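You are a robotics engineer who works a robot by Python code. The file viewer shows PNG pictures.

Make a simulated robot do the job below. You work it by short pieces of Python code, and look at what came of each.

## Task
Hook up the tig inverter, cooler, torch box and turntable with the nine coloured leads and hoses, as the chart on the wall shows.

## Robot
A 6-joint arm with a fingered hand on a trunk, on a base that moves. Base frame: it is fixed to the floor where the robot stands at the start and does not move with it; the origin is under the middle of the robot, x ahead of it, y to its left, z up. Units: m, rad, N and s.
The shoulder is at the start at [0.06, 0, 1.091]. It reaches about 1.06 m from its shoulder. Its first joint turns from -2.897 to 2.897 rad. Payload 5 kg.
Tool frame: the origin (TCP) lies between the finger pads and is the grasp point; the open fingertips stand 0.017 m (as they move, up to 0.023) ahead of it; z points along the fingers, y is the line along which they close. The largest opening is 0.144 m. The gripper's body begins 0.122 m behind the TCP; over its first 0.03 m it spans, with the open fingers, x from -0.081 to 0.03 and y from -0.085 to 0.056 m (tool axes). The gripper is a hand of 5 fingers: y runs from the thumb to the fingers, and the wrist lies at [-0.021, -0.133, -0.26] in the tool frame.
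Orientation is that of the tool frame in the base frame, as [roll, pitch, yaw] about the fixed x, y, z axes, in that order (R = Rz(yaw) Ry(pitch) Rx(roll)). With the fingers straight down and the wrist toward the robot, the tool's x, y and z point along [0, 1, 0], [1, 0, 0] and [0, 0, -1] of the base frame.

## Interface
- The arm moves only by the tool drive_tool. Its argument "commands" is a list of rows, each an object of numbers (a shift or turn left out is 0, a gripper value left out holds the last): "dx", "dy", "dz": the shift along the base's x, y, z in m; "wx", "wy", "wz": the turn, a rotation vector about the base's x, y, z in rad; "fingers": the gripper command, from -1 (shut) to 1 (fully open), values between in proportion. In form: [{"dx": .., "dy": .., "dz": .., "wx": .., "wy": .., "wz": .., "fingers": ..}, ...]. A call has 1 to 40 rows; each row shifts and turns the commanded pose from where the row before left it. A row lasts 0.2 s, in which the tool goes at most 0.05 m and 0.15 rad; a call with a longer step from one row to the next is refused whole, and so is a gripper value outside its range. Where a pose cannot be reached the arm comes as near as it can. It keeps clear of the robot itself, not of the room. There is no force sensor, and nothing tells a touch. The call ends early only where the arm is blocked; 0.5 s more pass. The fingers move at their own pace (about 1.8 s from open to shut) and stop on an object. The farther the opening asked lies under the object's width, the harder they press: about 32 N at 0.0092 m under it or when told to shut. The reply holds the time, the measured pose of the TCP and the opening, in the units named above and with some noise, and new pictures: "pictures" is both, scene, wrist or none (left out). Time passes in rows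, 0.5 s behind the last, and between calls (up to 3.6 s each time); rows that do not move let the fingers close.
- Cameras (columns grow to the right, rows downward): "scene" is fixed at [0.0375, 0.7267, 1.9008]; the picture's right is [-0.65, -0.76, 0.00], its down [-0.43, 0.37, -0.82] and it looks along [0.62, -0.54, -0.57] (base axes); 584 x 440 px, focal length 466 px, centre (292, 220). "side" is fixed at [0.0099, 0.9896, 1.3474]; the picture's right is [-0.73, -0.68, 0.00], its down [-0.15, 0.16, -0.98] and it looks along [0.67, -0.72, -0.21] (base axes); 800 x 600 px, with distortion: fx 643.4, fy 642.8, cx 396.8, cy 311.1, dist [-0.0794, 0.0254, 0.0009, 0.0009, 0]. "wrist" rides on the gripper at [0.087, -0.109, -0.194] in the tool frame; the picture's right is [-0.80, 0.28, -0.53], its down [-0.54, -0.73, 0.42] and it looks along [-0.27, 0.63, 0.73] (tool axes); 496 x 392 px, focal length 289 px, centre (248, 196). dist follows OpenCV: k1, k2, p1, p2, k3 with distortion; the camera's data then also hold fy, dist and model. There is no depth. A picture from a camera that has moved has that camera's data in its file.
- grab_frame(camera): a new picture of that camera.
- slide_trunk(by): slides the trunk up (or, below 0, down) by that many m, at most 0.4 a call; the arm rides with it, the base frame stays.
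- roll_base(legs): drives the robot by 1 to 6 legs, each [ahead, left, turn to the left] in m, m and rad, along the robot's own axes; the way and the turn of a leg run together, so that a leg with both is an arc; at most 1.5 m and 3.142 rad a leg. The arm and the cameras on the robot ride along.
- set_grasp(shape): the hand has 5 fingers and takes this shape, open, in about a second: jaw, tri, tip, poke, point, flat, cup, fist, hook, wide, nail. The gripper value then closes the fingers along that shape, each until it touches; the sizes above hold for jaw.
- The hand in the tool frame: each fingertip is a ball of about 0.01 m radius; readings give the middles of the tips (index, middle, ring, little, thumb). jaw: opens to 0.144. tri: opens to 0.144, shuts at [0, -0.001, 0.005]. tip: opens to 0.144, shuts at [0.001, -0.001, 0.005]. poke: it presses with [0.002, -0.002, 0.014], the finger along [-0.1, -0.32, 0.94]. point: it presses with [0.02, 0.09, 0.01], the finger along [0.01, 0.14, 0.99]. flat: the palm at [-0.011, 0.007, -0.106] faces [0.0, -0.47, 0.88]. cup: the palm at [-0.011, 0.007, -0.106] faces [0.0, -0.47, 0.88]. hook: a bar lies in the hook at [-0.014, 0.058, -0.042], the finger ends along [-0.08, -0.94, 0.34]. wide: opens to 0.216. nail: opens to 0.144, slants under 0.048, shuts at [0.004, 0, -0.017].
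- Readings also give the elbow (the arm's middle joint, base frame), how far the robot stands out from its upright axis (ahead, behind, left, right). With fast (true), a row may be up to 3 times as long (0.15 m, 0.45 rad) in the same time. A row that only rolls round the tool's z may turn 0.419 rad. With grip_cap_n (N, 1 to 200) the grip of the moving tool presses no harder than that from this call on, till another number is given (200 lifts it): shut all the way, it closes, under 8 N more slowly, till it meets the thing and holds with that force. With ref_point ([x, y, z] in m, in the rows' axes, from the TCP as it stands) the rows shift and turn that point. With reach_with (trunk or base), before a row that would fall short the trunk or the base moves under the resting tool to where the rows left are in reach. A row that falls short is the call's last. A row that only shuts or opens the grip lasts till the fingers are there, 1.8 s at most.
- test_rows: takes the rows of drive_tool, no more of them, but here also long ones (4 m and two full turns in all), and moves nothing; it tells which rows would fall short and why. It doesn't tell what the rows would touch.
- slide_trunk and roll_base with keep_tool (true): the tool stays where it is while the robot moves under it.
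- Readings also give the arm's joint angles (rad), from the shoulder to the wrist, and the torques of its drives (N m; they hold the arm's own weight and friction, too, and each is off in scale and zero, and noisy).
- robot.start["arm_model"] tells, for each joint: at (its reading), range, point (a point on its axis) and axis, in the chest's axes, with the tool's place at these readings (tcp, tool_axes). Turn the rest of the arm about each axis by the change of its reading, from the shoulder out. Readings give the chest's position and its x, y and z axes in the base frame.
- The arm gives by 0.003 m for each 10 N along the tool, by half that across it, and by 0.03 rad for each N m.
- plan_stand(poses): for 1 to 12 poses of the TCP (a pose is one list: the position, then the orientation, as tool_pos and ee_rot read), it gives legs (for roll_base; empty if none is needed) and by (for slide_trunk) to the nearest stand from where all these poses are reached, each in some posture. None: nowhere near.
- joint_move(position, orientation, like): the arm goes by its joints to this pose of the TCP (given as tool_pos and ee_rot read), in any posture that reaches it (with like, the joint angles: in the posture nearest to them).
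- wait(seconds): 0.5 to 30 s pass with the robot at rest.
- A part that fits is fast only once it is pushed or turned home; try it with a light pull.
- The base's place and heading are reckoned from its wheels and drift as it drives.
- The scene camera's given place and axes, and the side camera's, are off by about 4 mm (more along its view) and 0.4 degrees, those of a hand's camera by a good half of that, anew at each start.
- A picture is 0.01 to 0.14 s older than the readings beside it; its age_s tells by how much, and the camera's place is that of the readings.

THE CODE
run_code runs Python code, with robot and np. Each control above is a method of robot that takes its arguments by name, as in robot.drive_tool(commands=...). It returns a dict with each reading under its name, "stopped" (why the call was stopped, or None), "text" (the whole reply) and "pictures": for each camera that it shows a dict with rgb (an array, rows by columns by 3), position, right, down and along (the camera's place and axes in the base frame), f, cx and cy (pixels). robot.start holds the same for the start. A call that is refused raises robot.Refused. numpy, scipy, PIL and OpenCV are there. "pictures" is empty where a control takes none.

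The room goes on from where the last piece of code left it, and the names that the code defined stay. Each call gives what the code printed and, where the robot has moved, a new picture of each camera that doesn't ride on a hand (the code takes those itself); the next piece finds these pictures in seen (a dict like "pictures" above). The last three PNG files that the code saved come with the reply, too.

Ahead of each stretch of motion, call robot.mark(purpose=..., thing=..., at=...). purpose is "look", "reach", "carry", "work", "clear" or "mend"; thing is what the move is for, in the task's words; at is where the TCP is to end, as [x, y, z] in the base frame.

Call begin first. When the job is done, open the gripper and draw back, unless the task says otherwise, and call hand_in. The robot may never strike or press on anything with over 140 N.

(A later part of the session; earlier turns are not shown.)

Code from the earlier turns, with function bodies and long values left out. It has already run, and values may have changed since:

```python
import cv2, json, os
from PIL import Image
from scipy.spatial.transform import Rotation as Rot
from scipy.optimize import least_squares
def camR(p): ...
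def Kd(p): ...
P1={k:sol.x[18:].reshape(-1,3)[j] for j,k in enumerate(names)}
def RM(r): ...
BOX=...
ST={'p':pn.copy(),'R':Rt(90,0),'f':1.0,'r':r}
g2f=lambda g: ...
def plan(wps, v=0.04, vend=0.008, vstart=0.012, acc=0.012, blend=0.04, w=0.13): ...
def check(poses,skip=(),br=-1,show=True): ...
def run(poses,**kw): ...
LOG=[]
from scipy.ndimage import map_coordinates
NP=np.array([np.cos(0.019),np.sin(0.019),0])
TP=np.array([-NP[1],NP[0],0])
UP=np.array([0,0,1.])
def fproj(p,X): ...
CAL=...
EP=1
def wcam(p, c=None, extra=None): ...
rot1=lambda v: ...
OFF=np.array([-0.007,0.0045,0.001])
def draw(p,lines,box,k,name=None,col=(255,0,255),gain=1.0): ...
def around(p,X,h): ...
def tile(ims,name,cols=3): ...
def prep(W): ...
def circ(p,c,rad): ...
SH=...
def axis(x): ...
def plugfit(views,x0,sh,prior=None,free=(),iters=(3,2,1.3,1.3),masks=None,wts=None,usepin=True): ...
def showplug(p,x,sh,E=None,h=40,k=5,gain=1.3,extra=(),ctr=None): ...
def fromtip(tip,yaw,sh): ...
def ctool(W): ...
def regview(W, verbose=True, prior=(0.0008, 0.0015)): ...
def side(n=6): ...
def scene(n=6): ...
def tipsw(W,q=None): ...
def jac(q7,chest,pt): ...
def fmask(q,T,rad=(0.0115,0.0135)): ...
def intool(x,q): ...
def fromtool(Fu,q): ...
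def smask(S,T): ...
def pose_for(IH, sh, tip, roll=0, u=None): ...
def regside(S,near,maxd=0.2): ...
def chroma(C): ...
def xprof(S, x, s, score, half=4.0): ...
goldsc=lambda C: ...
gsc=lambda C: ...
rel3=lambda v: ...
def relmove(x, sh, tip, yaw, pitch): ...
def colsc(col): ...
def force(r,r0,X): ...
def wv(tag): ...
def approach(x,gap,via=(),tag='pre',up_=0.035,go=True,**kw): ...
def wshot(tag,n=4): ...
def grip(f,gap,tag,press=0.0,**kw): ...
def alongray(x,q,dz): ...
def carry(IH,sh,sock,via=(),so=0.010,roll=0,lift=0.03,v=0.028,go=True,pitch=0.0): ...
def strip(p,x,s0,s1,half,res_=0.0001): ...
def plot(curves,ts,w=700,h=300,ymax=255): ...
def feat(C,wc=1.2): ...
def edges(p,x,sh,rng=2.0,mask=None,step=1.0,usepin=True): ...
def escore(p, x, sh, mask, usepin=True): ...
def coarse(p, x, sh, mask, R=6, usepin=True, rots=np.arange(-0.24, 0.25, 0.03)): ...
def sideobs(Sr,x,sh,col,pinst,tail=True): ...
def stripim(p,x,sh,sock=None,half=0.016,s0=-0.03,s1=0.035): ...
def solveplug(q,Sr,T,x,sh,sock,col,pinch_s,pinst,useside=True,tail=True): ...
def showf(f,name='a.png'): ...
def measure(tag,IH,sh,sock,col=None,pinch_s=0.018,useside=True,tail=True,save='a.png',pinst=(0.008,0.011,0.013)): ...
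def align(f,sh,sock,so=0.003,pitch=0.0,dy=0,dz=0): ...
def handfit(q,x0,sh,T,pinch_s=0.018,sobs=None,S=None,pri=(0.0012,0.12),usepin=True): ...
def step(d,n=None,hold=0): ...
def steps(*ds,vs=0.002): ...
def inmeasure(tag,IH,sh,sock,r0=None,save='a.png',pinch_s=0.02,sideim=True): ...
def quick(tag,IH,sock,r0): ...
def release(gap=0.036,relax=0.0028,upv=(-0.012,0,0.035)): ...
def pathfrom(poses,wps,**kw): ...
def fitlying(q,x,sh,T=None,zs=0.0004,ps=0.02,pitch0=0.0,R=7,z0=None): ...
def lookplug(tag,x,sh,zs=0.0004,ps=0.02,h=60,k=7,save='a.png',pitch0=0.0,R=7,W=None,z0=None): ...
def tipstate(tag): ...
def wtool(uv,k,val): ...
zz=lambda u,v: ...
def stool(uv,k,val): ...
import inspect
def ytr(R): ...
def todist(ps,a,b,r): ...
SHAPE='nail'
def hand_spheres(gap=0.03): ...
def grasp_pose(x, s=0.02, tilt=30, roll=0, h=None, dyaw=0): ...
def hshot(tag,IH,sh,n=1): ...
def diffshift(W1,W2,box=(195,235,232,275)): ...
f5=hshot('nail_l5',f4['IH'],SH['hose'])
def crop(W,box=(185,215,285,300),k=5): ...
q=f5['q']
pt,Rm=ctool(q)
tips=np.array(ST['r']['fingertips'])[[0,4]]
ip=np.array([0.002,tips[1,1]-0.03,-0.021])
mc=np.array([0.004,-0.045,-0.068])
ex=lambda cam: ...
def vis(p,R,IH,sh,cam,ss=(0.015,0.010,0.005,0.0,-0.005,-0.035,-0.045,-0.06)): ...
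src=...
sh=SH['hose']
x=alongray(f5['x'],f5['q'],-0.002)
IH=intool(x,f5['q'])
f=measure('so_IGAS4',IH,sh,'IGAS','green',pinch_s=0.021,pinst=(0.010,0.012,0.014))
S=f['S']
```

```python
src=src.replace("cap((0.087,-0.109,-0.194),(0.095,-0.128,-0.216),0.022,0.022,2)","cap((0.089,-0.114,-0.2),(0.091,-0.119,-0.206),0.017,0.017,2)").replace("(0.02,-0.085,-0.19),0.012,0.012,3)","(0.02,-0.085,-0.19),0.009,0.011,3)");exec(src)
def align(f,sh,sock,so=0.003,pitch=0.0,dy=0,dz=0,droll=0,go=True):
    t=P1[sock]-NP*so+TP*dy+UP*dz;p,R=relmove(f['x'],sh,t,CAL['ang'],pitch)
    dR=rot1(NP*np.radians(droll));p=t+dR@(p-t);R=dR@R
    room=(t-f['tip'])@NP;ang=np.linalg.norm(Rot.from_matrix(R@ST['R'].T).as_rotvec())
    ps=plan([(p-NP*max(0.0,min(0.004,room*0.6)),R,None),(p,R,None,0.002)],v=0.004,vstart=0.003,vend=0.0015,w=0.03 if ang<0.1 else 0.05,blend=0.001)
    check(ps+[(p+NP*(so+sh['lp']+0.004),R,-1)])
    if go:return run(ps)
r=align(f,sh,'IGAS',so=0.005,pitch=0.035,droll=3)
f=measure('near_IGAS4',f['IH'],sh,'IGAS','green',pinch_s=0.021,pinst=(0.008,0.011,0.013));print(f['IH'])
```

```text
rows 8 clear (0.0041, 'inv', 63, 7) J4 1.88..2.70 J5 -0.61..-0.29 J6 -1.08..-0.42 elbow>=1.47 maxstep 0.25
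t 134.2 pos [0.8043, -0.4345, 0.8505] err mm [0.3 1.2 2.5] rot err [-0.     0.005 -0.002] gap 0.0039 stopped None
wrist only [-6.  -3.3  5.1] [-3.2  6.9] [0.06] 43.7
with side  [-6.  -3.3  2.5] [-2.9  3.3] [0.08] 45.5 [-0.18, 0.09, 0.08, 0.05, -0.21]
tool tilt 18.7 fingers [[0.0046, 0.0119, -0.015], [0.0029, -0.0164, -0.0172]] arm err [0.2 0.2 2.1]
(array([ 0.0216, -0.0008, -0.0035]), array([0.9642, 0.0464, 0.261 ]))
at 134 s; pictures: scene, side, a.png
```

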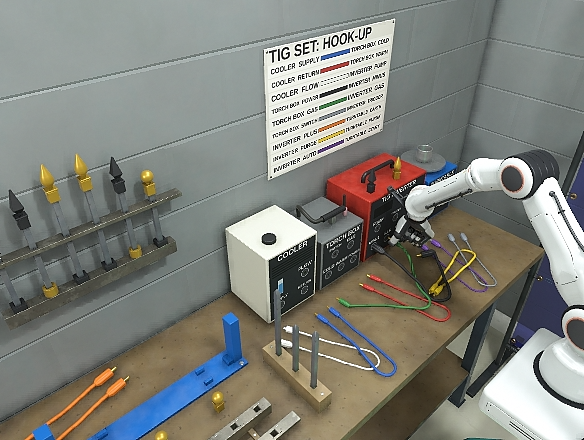

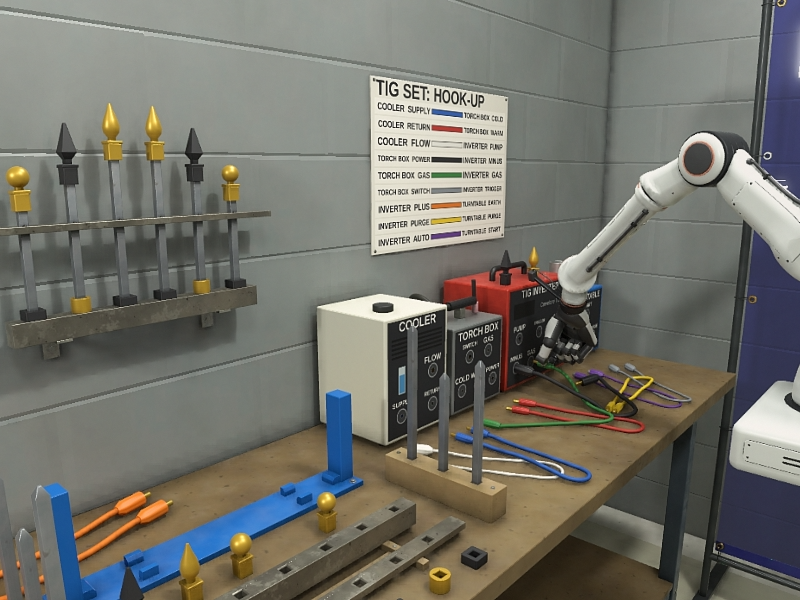

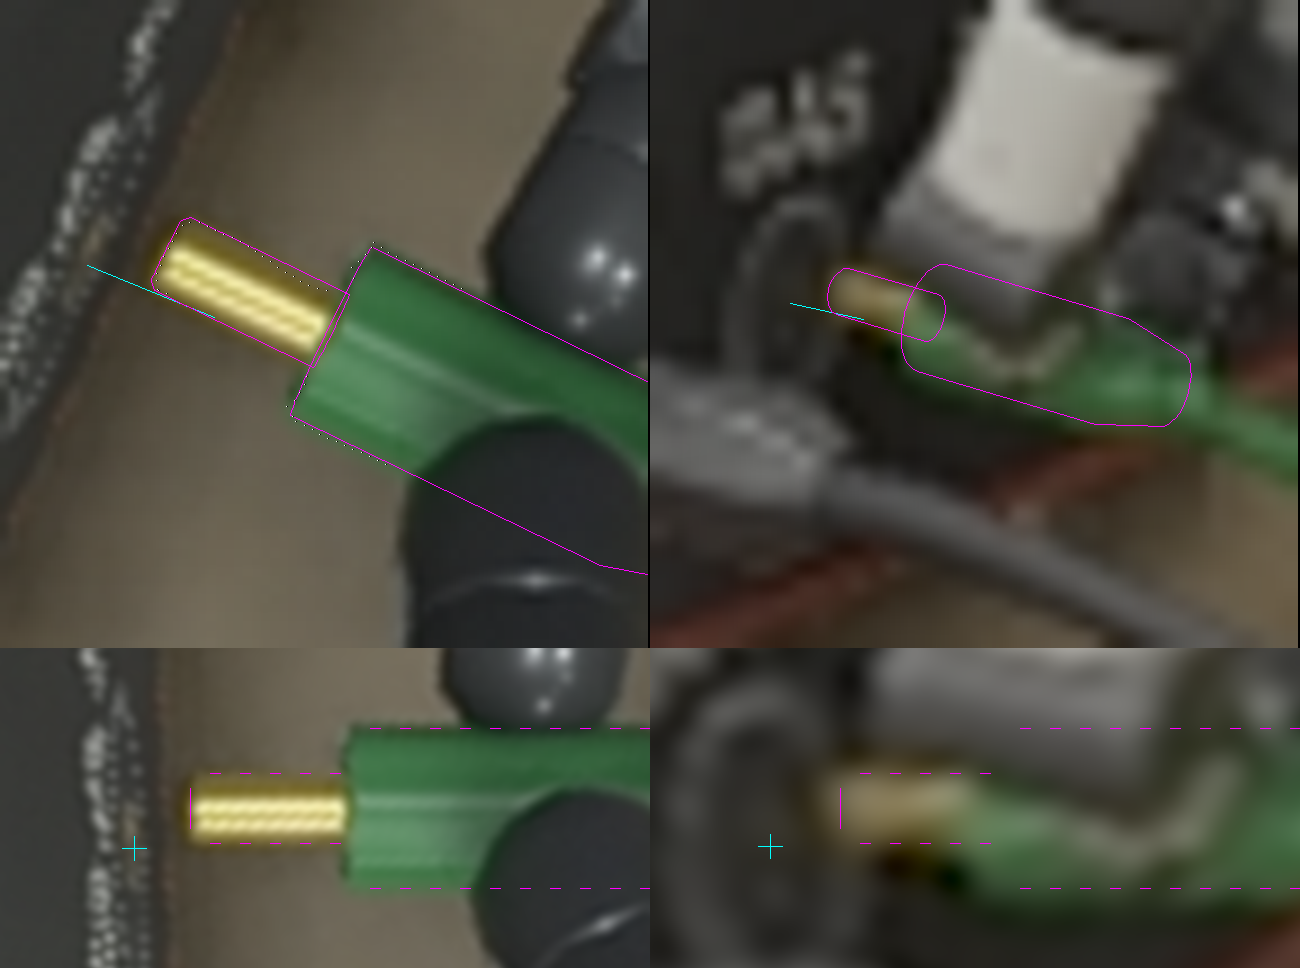

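```python
W=f['W'];q=f['q'];qp=wcam(LOG[-2],None,LOG[-2]['ex'])
print(q['position'],qp['position'])
xk=np.r_[P1['MINUS'],CAL['ang'],0]
fk0=plugfit([qp],xk,SH['weld'],usepin=False,prior=lambda z:[(z[2]-xk[2])/0.0003,z[4]/0.005],iters=(3,2,1.3));print(rel3(fk0['x'][:3]-P1['MINUS']),np.degrees(fk0['x'][3:]-xk[3:]),fk0['rms'],fk0['n'])
fk1=plugfit([q],xk,SH['weld'],usepin=False,prior=lambda z:[(z[2]-xk[2])/0.0003,z[4]/0.005],iters=(4,3,2,1.3));print(rel3(fk1['x'][:3]-P1['MINUS']),np.degrees(fk1['x'][3:]-xk[3:]),fk1['rms'],fk1['n'])
def ringl(k,r_):
    a=np.linspace(0,2*np.pi,40);return P1[k]+r_*(np.cos(a)[:,None]*TP+np.sin(a)[:,None]*UP)
tile([showplug(qp,fk0['x'],SH['weld'],fk0['Es'][0],h=50,k=6,gain=1.8),showplug(q,fk1['x'],SH['weld'],fk1['Es'][0],h=50,k=6,gain=1.8)],'a.png',2)
tile([draw(q,[],around(q,P1['IGAS'],30),12,gain=1.8),draw(q,[ringl('IGAS',0.0045),ringl('IGAS',0.015)],around(q,P1['IGAS'],30),12,gain=1.8)],'b.png',2)
draw(q,[ringl(k,0.015) for k in('MINUS','IGAS','IPURGE','PLUS','PUMP','TRIGGER','AUTO')],(0,0,496,392),2,'c.png',gain=1.3)
```

```text
[ 0.8221 -0.3863  1.0859] [ 0.7644 -0.3726  1.0803]
[0.6 1.  0. ] [1.8421 0.0694] [0.27] [149]
[0.1 0.6 0.3] [ 1.4176 -0.2485] [0.48] [176]
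at 134 s; pictures: a.png, b.png, c.png
```

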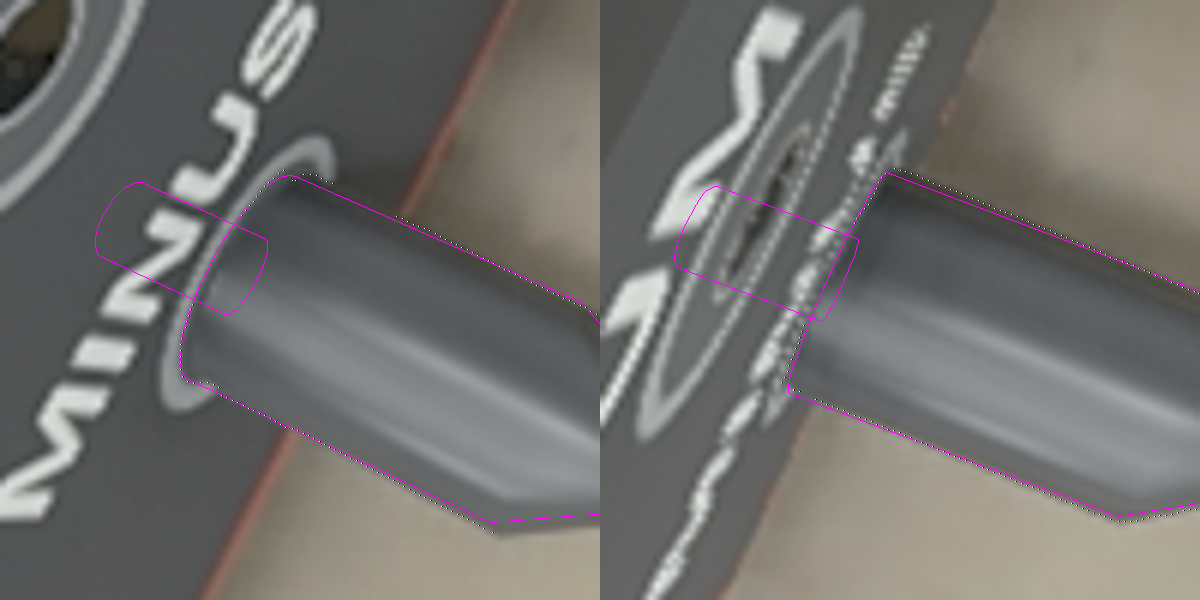

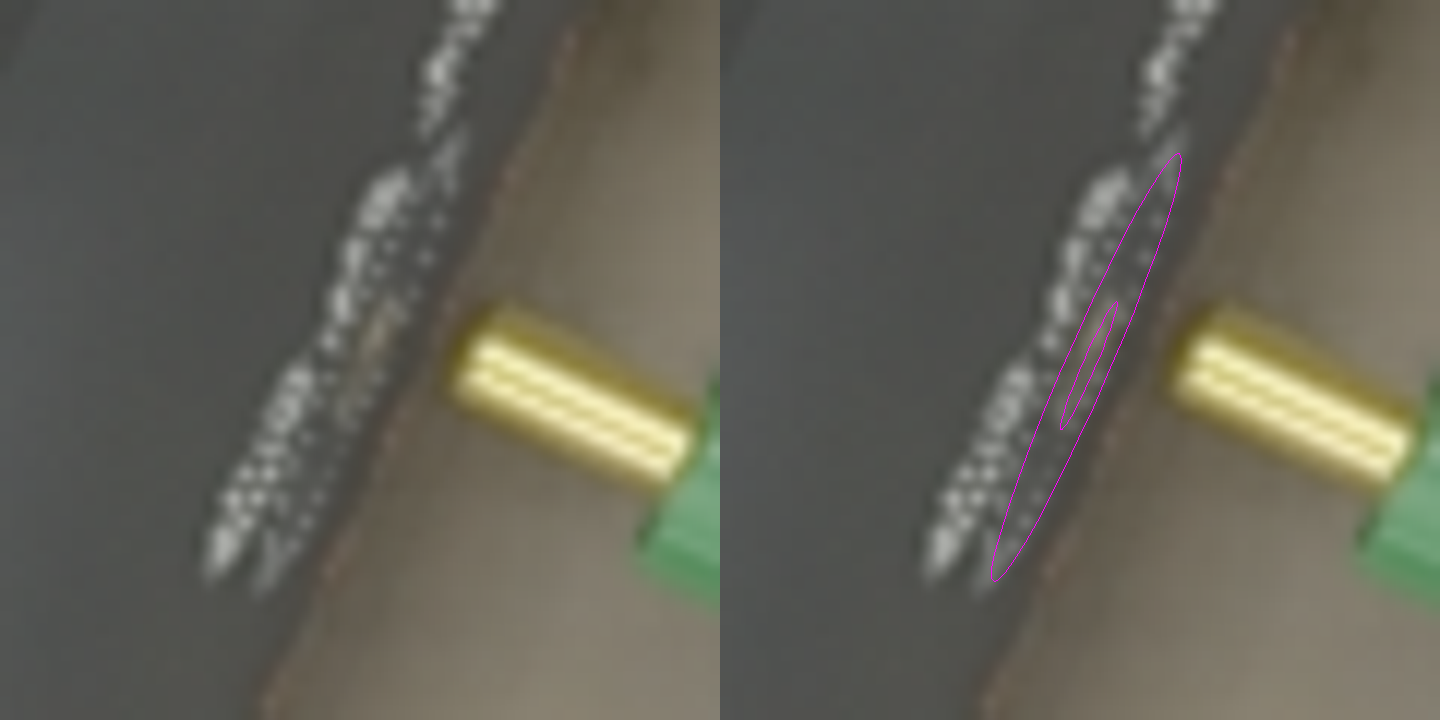

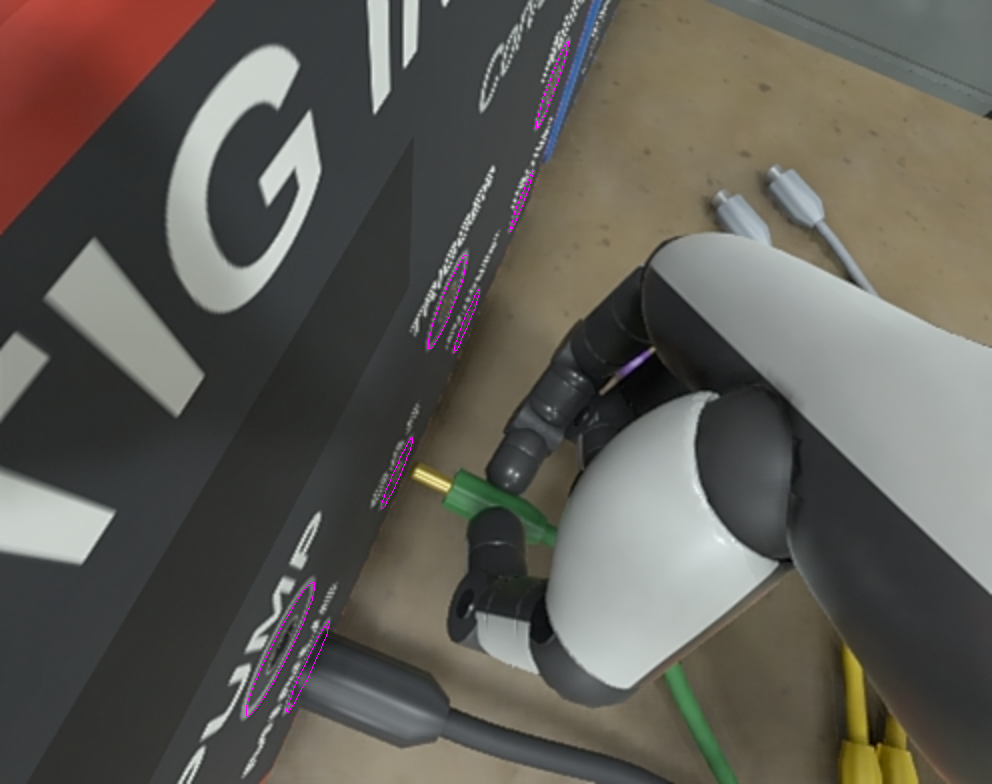

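```python
O0=P1['IGAS']*[1,1,0];AT0,AT1,AZ0,AZ1,AR=-0.45,0.57,0.805,1.065,0.0004
ats=np.arange(AT0,AT1,AR);azs=np.arange(AZ0,AZ1,AR)
ATL=dict(s=np.zeros((len(azs),len(ats)),np.float32),w=np.zeros((len(azs),len(ats)),np.float32),done=set())
PANELS=[((P1['SUPPLY']-O0)@TP+0.036,(P1['RETURN']-O0)@TP-0.036,1.055),((P1['COLD']-O0)@TP+0.026,(P1['POWER']-O0)@TP-0.026,0.995),((P1['MINUS']-O0)@TP+0.03,(P1['PLUS']-O0)@TP-0.03,1.055),((P1['EARTH']-O0)@TP+0.03,(P1['TPURGE']-O0)@TP-0.03,0.985)]
onpanel=lambda t,z:np.any([(t<a)&(t>b)&(z<c)&(z>0.82) for a,b,c in PANELS],0)
FILLED={'MINUS':(0.012,71)}
def occl(q,r,held=True):
    # picture mask of hand, held plug and plugs in sockets
    m=np.zeros((392,496),np.uint8);cv2.fillPoly(m,[np.array([[322,112],[496,112],[496,392],[215,392],[215,300],[228,215],[290,135]],np.int32)],1)
    pt,R=ctool(q);pts=[(R@np.array(t)+pt,0.017) for t in np.array(r['fingertips'])[[0,4]]]
    if held: pts+=[(R@(np.array([0,0,0.004 if r.get('shape')=='tip' else -0.01])+np.array([0.92,0,0.38])*s)+pt,0.014 if s<0.03 else 0.009) for s in np.arange(0,0.046,0.006)]
    for k,(rb,t0) in FILLED.items():
        if r['time']>=t0-8: pts+=[(P1[k]-NP*s,rb+0.003) for s in np.arange(0,0.12,0.006)]
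    for c,rr in pts:
        dep=(c-q['position'])@q['along']
        if dep>0.02:
            uv=fproj(q,c)[0]
            if np.abs(uv).max()<3000:cv2.circle(m,(int(uv[0]),int(uv[1])),int(rr*q['f']/dep*1.1+1),1,-1)
    return m
def lum(q):
    return q['f32'].mean(2).astype(np.float32)
def addatlas(W,key):
    if key in ATL['done'] or len(W.get('rings',{}))<2 or 'ex' not in W:return
    q=wcam(W,None,W['ex']);tc=(q['position']-O0)@TP;i0,i1=np.searchsorted(ats,[tc-0.33,tc+0.2])
    T,Z=np.meshgrid(ats[i0:i1],azs);X=O0+T.reshape(-1,1)*TP+Z.reshape(-1,1)*UP;V=X-q['position'];dep=V@q['along'];d=np.linalg.norm(V,axis=1)
    uv=fproj(q,X);ok=(dep>0.03)&(uv[:,0]>3)&(uv[:,0]<493)&(uv[:,1]>3)&(uv[:,1]<389);uv[~ok]=0
    mx,my=[(uv[:,j]-.5).reshape(T.shape).astype(np.float32) for j in(0,1)]
    I=cv2.remap(lum(q),mx,my,cv2.INTER_CUBIC);M=cv2.remap(cv2.GaussianBlur(occl(q,W['r']).astype(np.float32),(0,0),2),mx,my,cv2.INTER_LINEAR)
    w=(((V@NP)/d**2/1.5).clip(0,2)**4*ok).reshape(T.shape)*np.clip(1-3*M,0,1)*onpanel(T,Z)
    if w.sum()>0:
        I=I/np.median(I[w>w.max()*0.02])*45;ATL['s'][:,i0:i1]+=(I*w).astype(np.float32);ATL['w'][:,i0:i1]+=w.astype(np.float32)
    ATL['done'].add(key)
for i,W_ in enumerate(LOG):
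    if 'raw' in W_ and 'ex' not in W_ and i>0: regview(W_,False)
    addatlas(W_,i)
A=ATL['s']/(ATL['w']+1e-9)
Image.fromarray(np.clip(A*1.3,0,255).astype(np.uint8)[::-1,::-1]).resize((1700,433),Image.BICUBIC).save('a.png')
```

```text
at 134 s; pictures: a.png
```

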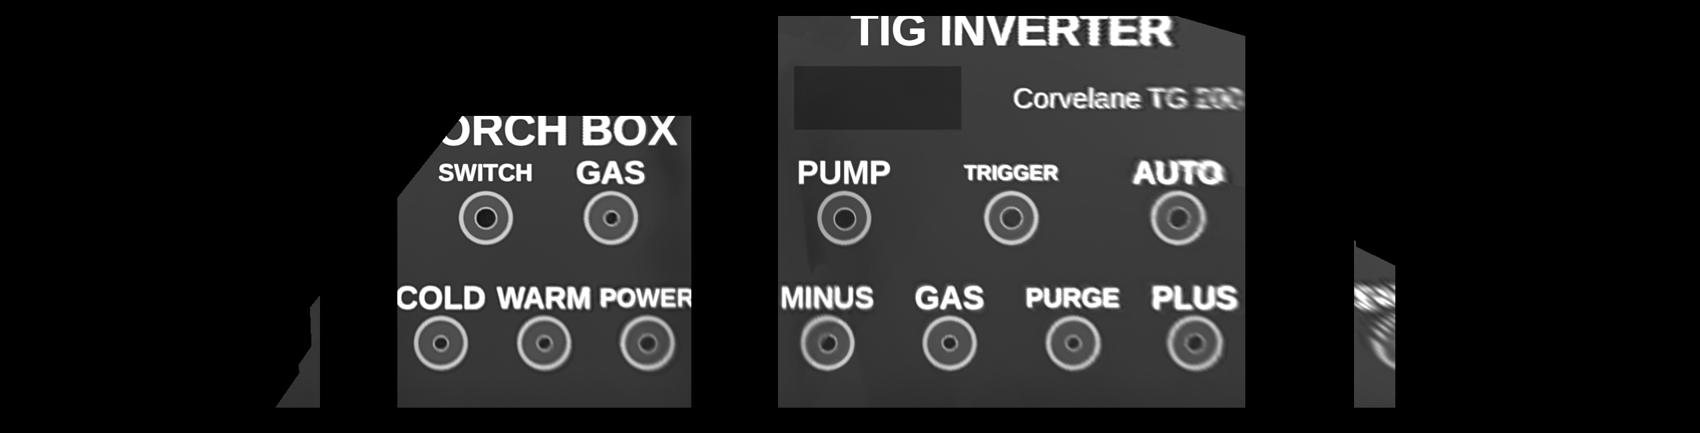

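```python
def pixrays(q,U,V):
    K,d=Kd(q);Rc=camR(q);D=np.stack([(U-K[0,2])/K[0,0],(V-K[1,2])/K[1,1],np.ones_like(U)],-1);return D@Rc
UU,VV=np.meshgrid(np.arange(496*3)/3+1/6,np.arange(392*3)/3+1/6)
def renderpanel(q):
    D=pixrays(q,UU,VV);dn=D@NP;lam=((O0-q['position'])@NP)/np.where(dn>1e-4,dn,np.nan);X=q['position']+D*lam[...,None];T=np.nan_to_num((X-O0)@TP,nan=-9);Z=np.nan_to_num(X[...,2],nan=-9)
    mx=np.clip((T-AT0)/AR,-5,1e4).astype(np.float32);my=np.clip((Z-AZ0)/AR,-5,1e4).astype(np.float32)
    I=cv2.remap((ATL['s']/(ATL['w']+1e-9)).astype(np.float32),mx,my,cv2.INTER_LINEAR);w=cv2.remap(ATL['w'],mx,my,cv2.INTER_LINEAR)
    ok=((w>0.01)&(Z<0.975)&(lam<0.42)).astype(np.float32);dn_=lambda a:cv2.resize(a,(496,392),interpolation=cv2.INTER_AREA)
    return dn_(I),dn_(ok),X[1::3,1::3]
def regphoto(W,ex0=None,verbose=True,prior=(0.0008,0.0015),its=3):
    ex=np.zeros(6) if ex0 is None else ex0.copy();hp=lambda a,m:cv2.GaussianBlur(a*m,(0,0),1.0)/(cv2.GaussianBlur(m,(0,0),1.0)+1e-6)-cv2.GaussianBlur(a*m,(0,0),3.5)/(cv2.GaussianBlur(m,(0,0),3.5)+1e-6)
    for it in range(its):
        q=wcam(W,None,ex);I,ok,X=renderpanel(q);m=((ok>0.99)&(occl(q,W['r'])==0)).astype(np.float32);m=cv2.erode(m,np.ones((3,3),np.uint8));mi=cv2.erode(m,np.ones((3,3),np.uint8))>0
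        A=hp(I,m);B=hp(lum(W),m);gx=cv2.Sobel(A,cv2.CV_32F,1,0,ksize=3)/8;gy=cv2.Sobel(A,cv2.CV_32F,0,1,ksize=3)/8;sel=mi&(np.hypot(gx,gy)>0.7)
        if sel.sum()<120: return None
        Xs=X[sel];a=A[sel];uv0=fproj(q,Xs);g=(np.abs(B[sel]).mean()/np.abs(a).mean())
        def res_(e):
            uv=fproj(wcam(W,None,e[:6]),Xs)-.5;b=cv2.remap(B,uv[None,:,0].astype(np.float32),uv[None,:,1].astype(np.float32),cv2.INTER_CUBIC)[0] if False else map_coordinates(B,[uv[:,1],uv[:,0]],order=1,mode='nearest')
            r=(b/g/(1+e[6]*100)-a)/4.0;r=np.sign(r)*np.sqrt(np.log1p(r*r))*min(0.35,np.sqrt(200/len(a)));return np.r_[r,e[:6]/([prior[0]]*3+[prior[1]]*3),e[6]*300]
        s=least_squares(res_,np.r_[ex,0],x_scale=0.001,diff_step=None,max_nfev=12);ex=s.x[:6]
    q=wcam(W,None,ex);uv=fproj(q,Xs)-.5;b=map_coordinates(B,[uv[:,1],uv[:,0]],order=1,mode='nearest');cc=np.corrcoef(a,b)[0,1]
    if verbose:print('photo reg n',sel.sum(),'ex',(ex*1e3).round(1),'corr %.3f'%cc)
    W['pex']=ex;return q,cc,ex
import time as _t
for W_,k in[(LOG[-2],'IGAS'),(LOG[-1],'IGAS'),(LOG[22],'MINUS'),(LOG[16],'IGAS')]:
    t0=_t.time();o=regphoto(W_);print(W_['tag'],(W_['ex']*1e3).round(1),fproj(o[0],P1[k])-fproj(wcam(W_,None,W_['ex']),P1[k]),round(_t.time()-t0,1))
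```

```text
photo reg n 20262 ex [ 0.9 -0.3 -1.  -0.5  0.7 -0.3] corr 0.989
so_IGAS4 [ 0.9 -0.2 -1.  -0.7  0.6 -0.5] [[0.0028 0.0061]] 2.8
photo reg n 6712 ex [-0.4  0.2 -0.4 -0.4  0.9  1.5] corr 0.971
near_IGAS4 [0. 0. 0. 0. 0. 0.] [[-0.5004 -0.5208]] 1.9
photo reg n 12506 ex [-0.  -0.8  0.3  1.   0.2 -0.5] corr 0.978
near_MINUS [-0.1 -0.5  0.2 -0.6  0.4 -0.1] [[ 0.0544 -0.0053]] 2.1
photo reg n 12181 ex [ 0.3 -0.5 -0.1  0.1  0.4  0.4] corr 0.973
near_IGAS [ 0.4 -0.5 -0.3 -0.5  1.1  0.6] [[ 0.0471 -0.0139]] 2.2
at 134 s; pictures: none, as the robot has not moved
```

```python
regrings=regview
def regview(W,verbose=True,prior=(0.0008,0.0015)):
    q=regrings(W,verbose,prior);off=(O0-q['position'])@NP
    if len(W['rings'])>=2 and off>0.045 and W['ep']==EP: addatlas(W,id(W))
    if off<0.055 or len(W['rings'])<2:
        o=regphoto(W,None if len(W['rings'])<2 else W['ex'],verbose,prior)
        if o and o[1]>0.8: W['ex']=o[2];return o[0]
    return q
W=LOG[-1];q=regview(W);T=tipsw(W,q);f=solveplug(q,W['side'],T,fromtool(f['IH'],q),sh,'IGAS','green',0.021,(0.009,0.011,0.013))
r=align(f,sh,'IGAS',so=0.002,pitch=0.03)
f=measure('near_IGAS5',f['IH'],sh,'IGAS','green',pinch_s=0.021,pinst=(0.009,0.011,0.013));print(f['IH'])
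```

```text
photo reg n 6712 ex [-0.4  0.2 -0.4 -0.4  0.9  1.5] corr 0.971
wrist only [-6.3 -3.3  1.1] [-3.1  1.7] [0.09] 45.7
with side  [-6.5 -2.9  2.4] [-2.6  3.4] [0.09] 42.0 [-0.19, 0.04, 0.17, 0.15, -0.11]
rows 5 clear (0.0022, 'inv', 63, 4) J4 2.67..2.75 J5 -0.63..-0.57 J6 -1.17..-1.09 elbow>=1.44 maxstep 0.09
t 135.4 pos [0.8068, -0.4344, 0.8465] err mm [-1.2 -0.2 -0.2] rot err [-0.    -0.001 -0.005] gap 0.0045 stopped None
photo reg n 3993 ex [-0.1 -0.7  0.3  0.   0.8 -0.6] corr 0.948
wrist only [-2.1  2.2  1.1] [4.7 5.9] [0.18] 36.8
with side  [-2.   2.1  0.1] [5.1 5.1] [0.16] 33.8 [-0.02, -0.01, 0.0, -0.09, -0.22]
tool tilt 17.1 fingers [[0.0046, 0.0119, -0.015], [0.0029, -0.0164, -0.0172]] arm err [-0.3  0.5  0.1]
(array([ 0.0219, -0.0018, -0.0042]), array([ 0.9707, -0.0607,  0.2324]))
at 135 s; pictures: scene, side, a.png
```

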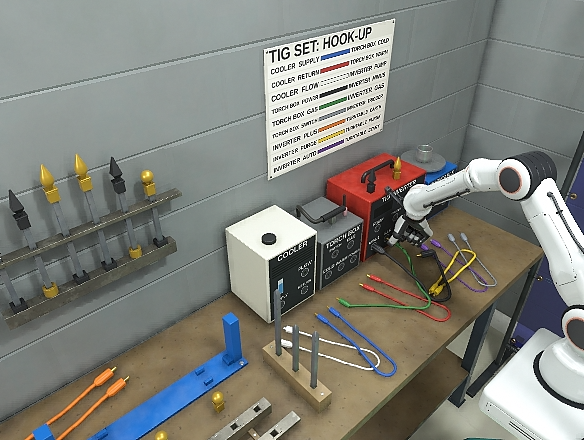

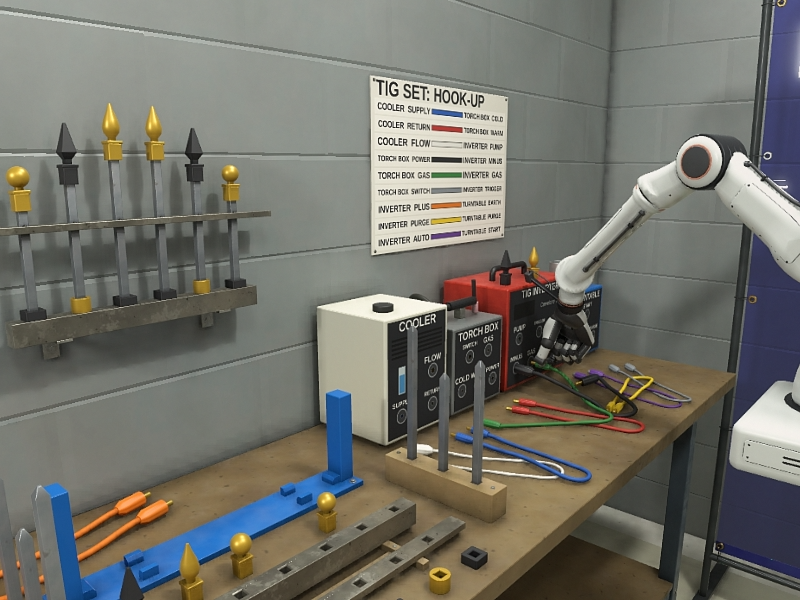

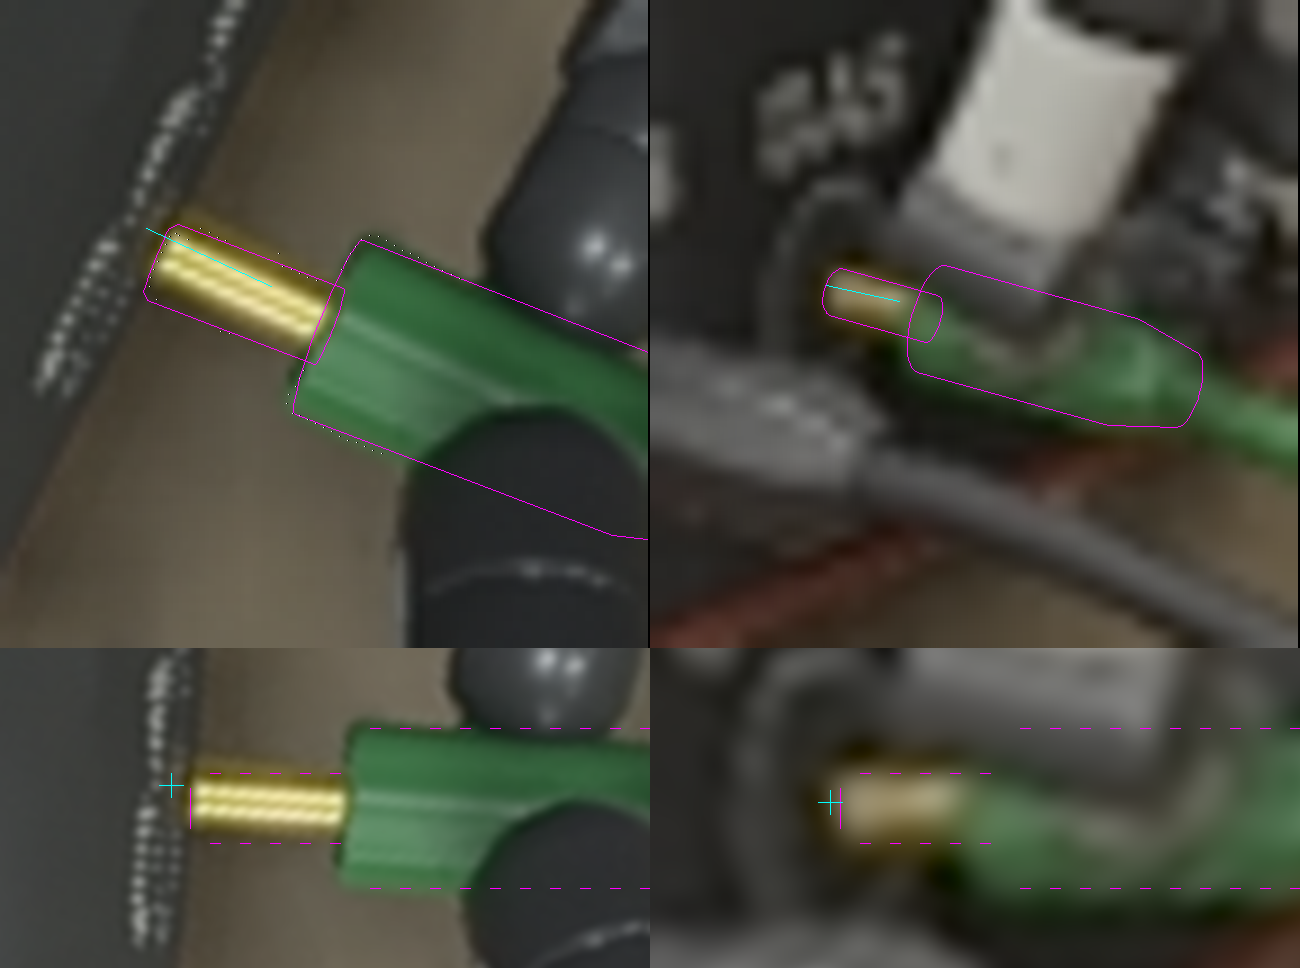

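```python
W=LOG[-1];q=f['q'];T=f['T'];x0=fromtool((np.array([0.0216,-0.0008,-0.0035]),np.array([0.9642,0.0464,0.261])),q);m=fmask(q,T)
outs=[]
for dyaw in(-0.08,-0.04,0,0.04,0.08):
    c=x0[:3]-axis(x0)*0.005;z=x0.copy();z[3]+=dyaw;z[:3]=c+axis(z)*0.005
    g_=plugfit([q],z,sh,prior=lambda z:[(z[2]-x0[2])/0.001,(z[4]-x0[4])/0.03],masks=[m],iters=(1.5,1,1));print(dyaw,rel3(g_['tip']-P1['IGAS']),np.degrees(g_['x'][3:]-[CAL['ang'],0]).round(1),g_['rms'],g_['n'],round(escore(q,g_['x'],sh,m,True),1));outs.append(g_)
g_=outs[2]
tile([showplug(q,g_['x'],sh,g_['Es'][0],h=40,k=9,gain=1.5),draw(q,[],around(q,g_['x'][:3]-axis(g_['x'])*0.008,40),9,gain=1.5)],'a.png',2)
```

```text
-0.08 [-2.4 -2.8 -1.3] [-8.1  1.5] [0.27] [59] 30.3
-0.04 [-2.3 -2.2 -1.4] [-6.3  1.7] [0.23] [58] 32.0
0 [-2.1  1.3 -1.4] [2.6 2.5] [0.22] [63] 25.4
0.04 [-2.1  2.5 -1.9] [6.2 3.7] [0.23] [56] 25.8
0.08 [-2.2  3.2 -1.9] [7.6 2.4] [0.3] [56] 25.4
at 135 s; pictures: a.png
```

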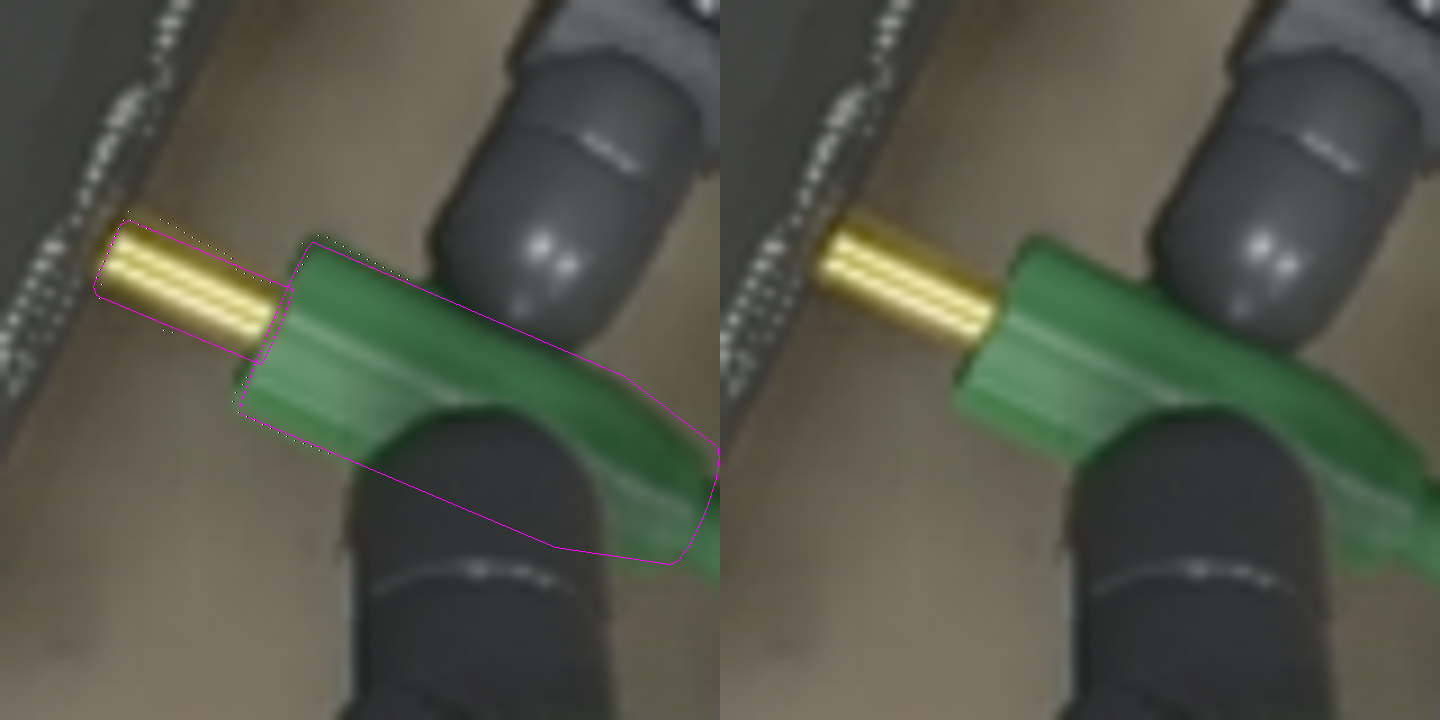

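```python
fmask_tip=fmask
def fmask(q,T,rad=(0.0115,0.0135)):
    if SHAPE=='tip':return fmask_tip(q,T,rad)
    pt,R=ctool(q);cs=[T[0],T[0]+R@[0.001,0.012,-0.012]]+[T[1]+R@np.array([0,-0.03,-0.004])*s for s in(0,0.3,0.6,1)];rs=[0.011,0.011,0.012,0.012,0.012,0.014]
    uv=fproj(q,cs);rp=[r_*q['f']/((c-q['position'])@q['along'])*1.05+0.5 for c,r_ in zip(cs,rs)]
    def m(Q):
        return np.any([np.linalg.norm(Q-c,axis=1)<r_ for c,r_ in zip(uv,rp)],0)|(Q[:,0]>272+np.clip(262-Q[:,1],0,99)*0.3)
    return m
def handfit(q,x0,sh,T,pinch_s=0.018,sobs=None,S=None,pri=(0.0012,0.12),usepin=True):
    c=x0[:3]-axis(x0)*pinch_s;m=fmask(q,T)
    def prior(z):
        r=list((z[:3]-axis(z)*pinch_s-c)/[0.003,0.002,pri[0]])+[(z[4]-x0[4])/pri[1],(z[3]-x0[3])/0.12]
        for s,pt,n,sg in sobs or []: r.append((fproj(S,z[:3]+axis(z)*s)[0]-pt)@n/sg)
        return np.array(r)
    z,b=coarse(q,x0,sh,m,usepin=usepin);best=None
    for z0 in(z,x0):
        f=plugfit([q],z0,sh,prior=prior,masks=[m],iters=(2,1.5,1.0),usepin=usepin,free=('rb',))
        f=plugfit([q],f['x'],f['sh'],prior=prior,masks=[m],iters=(1.0,1.0),usepin=usepin,free=('rp','rb','lp','lb','rt') if usepin else ('rb',))
        f['fsh']=f['sh'];f['sh']=sh;f['tip']=f['x'][:3]+axis(f['x'])*sh['lp'];f['score']=escore(q,f['x'],f['fsh'],m,usepin)
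        if best is None or f['score']>best['score']:best=f
    return best
ims=[]
for W,IH_ in[(LOG[-3],(np.array([0.0223,-0.0018,-0.0027]),np.array([0.9555,0.0086,0.2949]))),(LOG[-2],(np.array([0.0216,-0.0008,-0.0035]),np.array([0.9642,0.0464,0.261]))),(LOG[-1],(np.array([0.0216,-0.0008,-0.0035]),np.array([0.9642,0.0464,0.261])))]:
    q=wcam(W,None,W['ex']);T=tipsw(W,q);f=solveplug(q,W['side'],T,fromtool(IH_,q),sh,'IGAS','green',0.021,(0.009,0.011,0.013));print((f['IH'][0]*1e3).round(1),f['IH'][1],{k:round(v*1e3,1) for k,v in f['fsh'].items()})
f['W']=W;showf(f);showplug(q,f['x'],f['fsh'],f['Es'][0],h=42,k=10,gain=1.5).save('b.png')
```

```text
wrist only [-10.9   4.7  12.2] [ 5.1 19.5] [0.09] 81.8
with side  [-10.5   4.3  10.8] [ 4.8 18.9] [0.09] 80.1 [-0.09, -0.03, -0.03, 0.05, -0.21]
[22.1 -2.1 -3.4] [ 0.9718 -0.0288  0.2342] {'rp': np.float64(3.7), 'lp': np.float64(16.1), 'rb': np.float64(8.3), 'lc': 30.0, 'lb': np.float64(37.6), 'rt': np.float64(6.6), 'gold': 1000.0}
wrist only [-6.6 -3.3  2.7] [-3.3  3.6] [0.13] 69.7
with side  [-6.4 -3.5  2.3] [-3.5  3. ] [0.1] 68.8 [-0.2, 0.06, 0.16, 0.04, -0.12]
[21.7 -0.8 -3.8] [0.9635 0.0599 0.261 ] {'rp': np.float64(2.7), 'lp': np.float64(15.8), 'rb': np.float64(8.2), 'lc': 30.0, 'lb': np.float64(40.0), 'rt': np.float64(5.4), 'gold': 1000.0}
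wrist only [-1.8 -0.9 -2.3] [-2.2  1.1] [0.13] 61.7
with side  [-1.9  0.1 -1. ] [-0.4  2.4] [0.1] 55.6 [0.01, 0.05, 0.09, -0.01, -0.24]
[21.9 -1.2 -4.1] [0.9667 0.0428 0.2521] {'rp': np.float64(3.3), 'lp': np.float64(15.8), 'rb': np.float64(8.3), 'lc': 30.0, 'lb': np.float64(40.3), 'rt': np.float64(5.4), 'gold': 1000.0}
at 135 s; pictures: a.png, b.png
```

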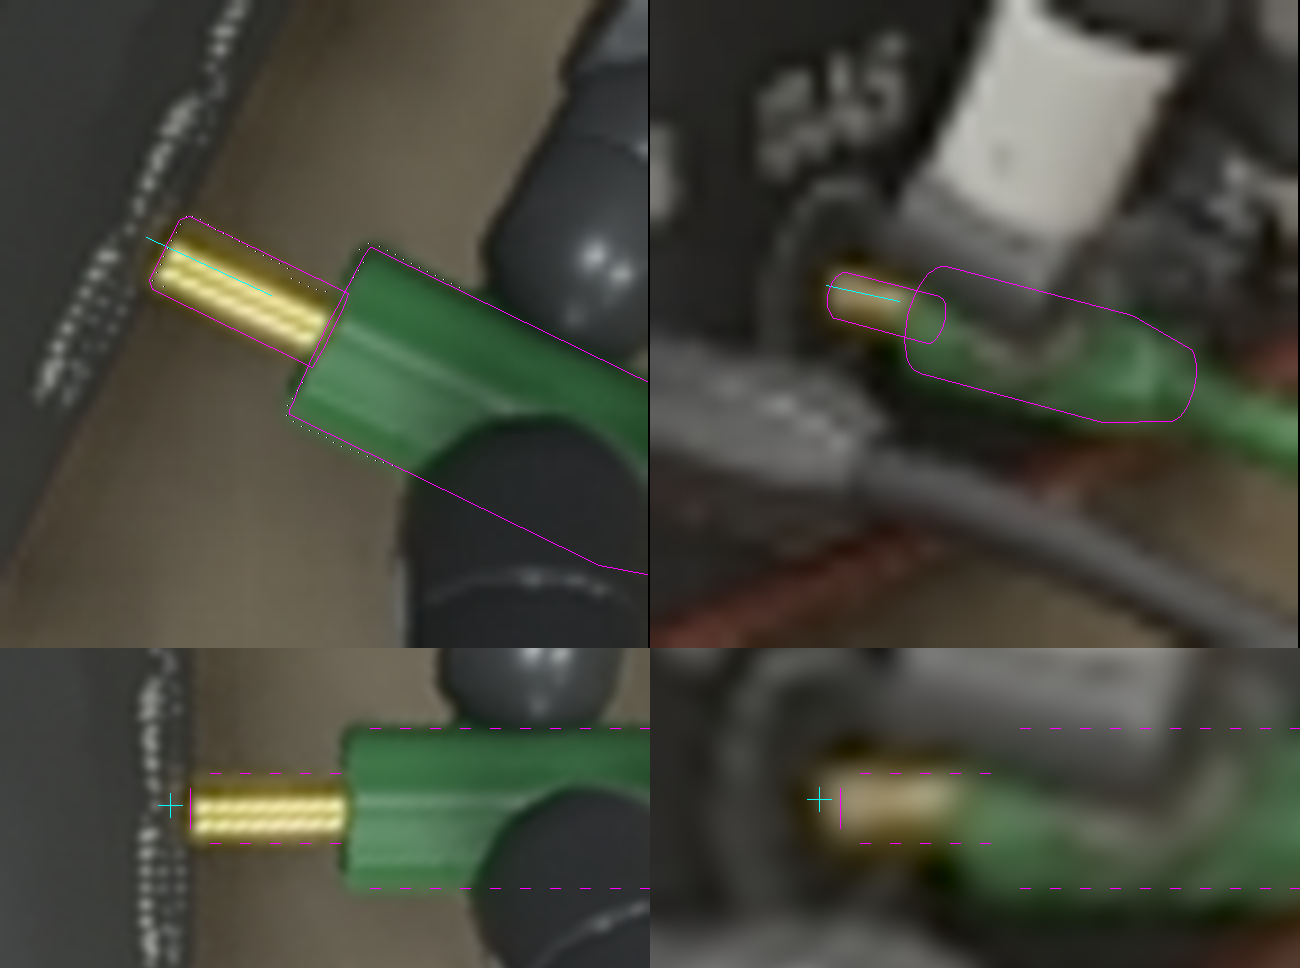

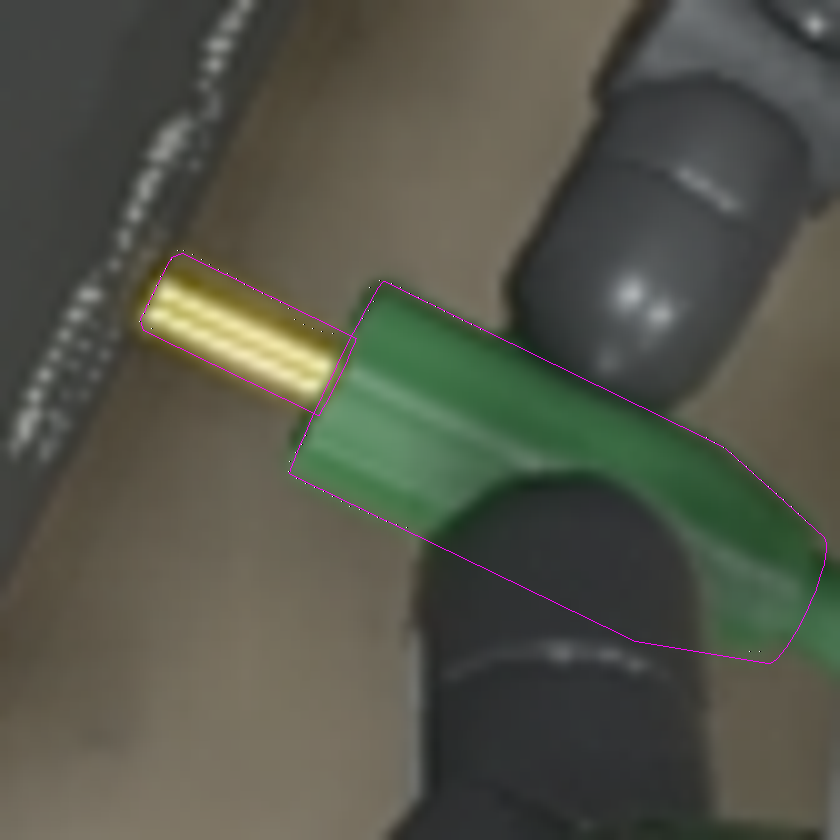

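```python
robot.mark(purpose='work',thing='green hose plug into the inverter GAS socket',at=(ST['p']+NP*0.02).round(3).tolist())
def inmeasure(tag,IH,sh,sock,r0=None,save='a.png',pinch_s=0.02,sideim=True):
    W=wshot(tag);prep(W);q=regview(W);T=tipsw(W,q);x=fromtool(IH,q);Sr,_=regside(side(4),P1[sock]);m0=fmask(q,T)
    a,b=fproj(q,[P1[sock]-NP*0.002,P1[sock]-NP*0.002+TP*0.005]);nn=np.array([(b-a)[1],-(b-a)[0]]);nn*=np.sign(nn@(fproj(q,P1[sock]+NP*0.01)[0]-a))
    m=lambda Q:m0(Q)|((Q-a)@nn>0);best=None
    z,_=coarse(q,x,sh,m0,R=7,usepin=False)
    for z0 in(z,x):
        up=(z0[:3]-P1[sock])@NP<-0.005;mm=m if up else m0
        f=plugfit([q],z0,sh,prior=lambda z:[(z[2]-x[2])/0.001,(z[4]-x[4])/0.03],masks=[mm],usepin=up,iters=(2,1.5,1,1),free=('rb',));f['score']=escore(q,f['x'],f['sh'],m0,False)
        if best is None or f['score']>best['score']:best=f
    f=best
    print('face-socket',rel3(f['x'][:3]-P1[sock]),'tip',rel3(f['tip']-P1[sock]),'face if no slip',rel3(x[:3]-P1[sock]),np.degrees(f['x'][3:]-[CAL['ang'],0]).round(1),f['rms'])
    print('fingers',np.array(ST['r']['fingertips'])[[0,4]].tolist(),'arm err',rel3(ctool(q)[0]-ST['p']),'force',force(ST['r'],r0,P1[sock])[0] if r0 else '')
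    ax=[np.array([P1[sock],P1[sock]-NP*0.012])]
    f['ims']=[showplug(q,f['x'],sh,f['Es'][0],h=36,k=9,ctr=f['x'][:3]-axis(f['x'])*0.008,extra=ax),showplug(Sr,f['x'],sh,None,h=18,k=18,extra=ax)];f['strips']=[stripim(q,f['x'],sh,sock),stripim(Sr,f['x'],sh,sock)]
    if save:showf(f,save)
    f['IH']=intool(f['x'],q);f['q']=q;f['S']=Sr;return f
IH=f['IH'];r0=ST['r']
r=run(steps((1,-0.3,0.7),(4.5,0,0),vs=0.0015))
f=inmeasure('t1_IGAS',IH,sh,'IGAS',r0)
```

```text
t 136.7 pos [0.8121, -0.4331, 0.8473] err mm [-1.4  1.4 -0.1] rot err [-0.    -0.003 -0.006] gap 0.0045 stopped None
photo reg n 1945 ex [ 0.  -1.1 -0.9 -0.8 -0.4  1. ] corr 0.911
face-socket [-11.9   0.1  -0.7] tip [4.1 0.2 0.1] face if no slip [-12.4  -0.   -0.7] [0.2 2.9] [0.05]
fingers [[0.0046, 0.0119, -0.015], [0.0029, -0.0164, -0.0172]] arm err [-0.3  0.6  0.3] force [-1.5  0.6 -0. ]
at 137 s; pictures: scene, side, a.png
```

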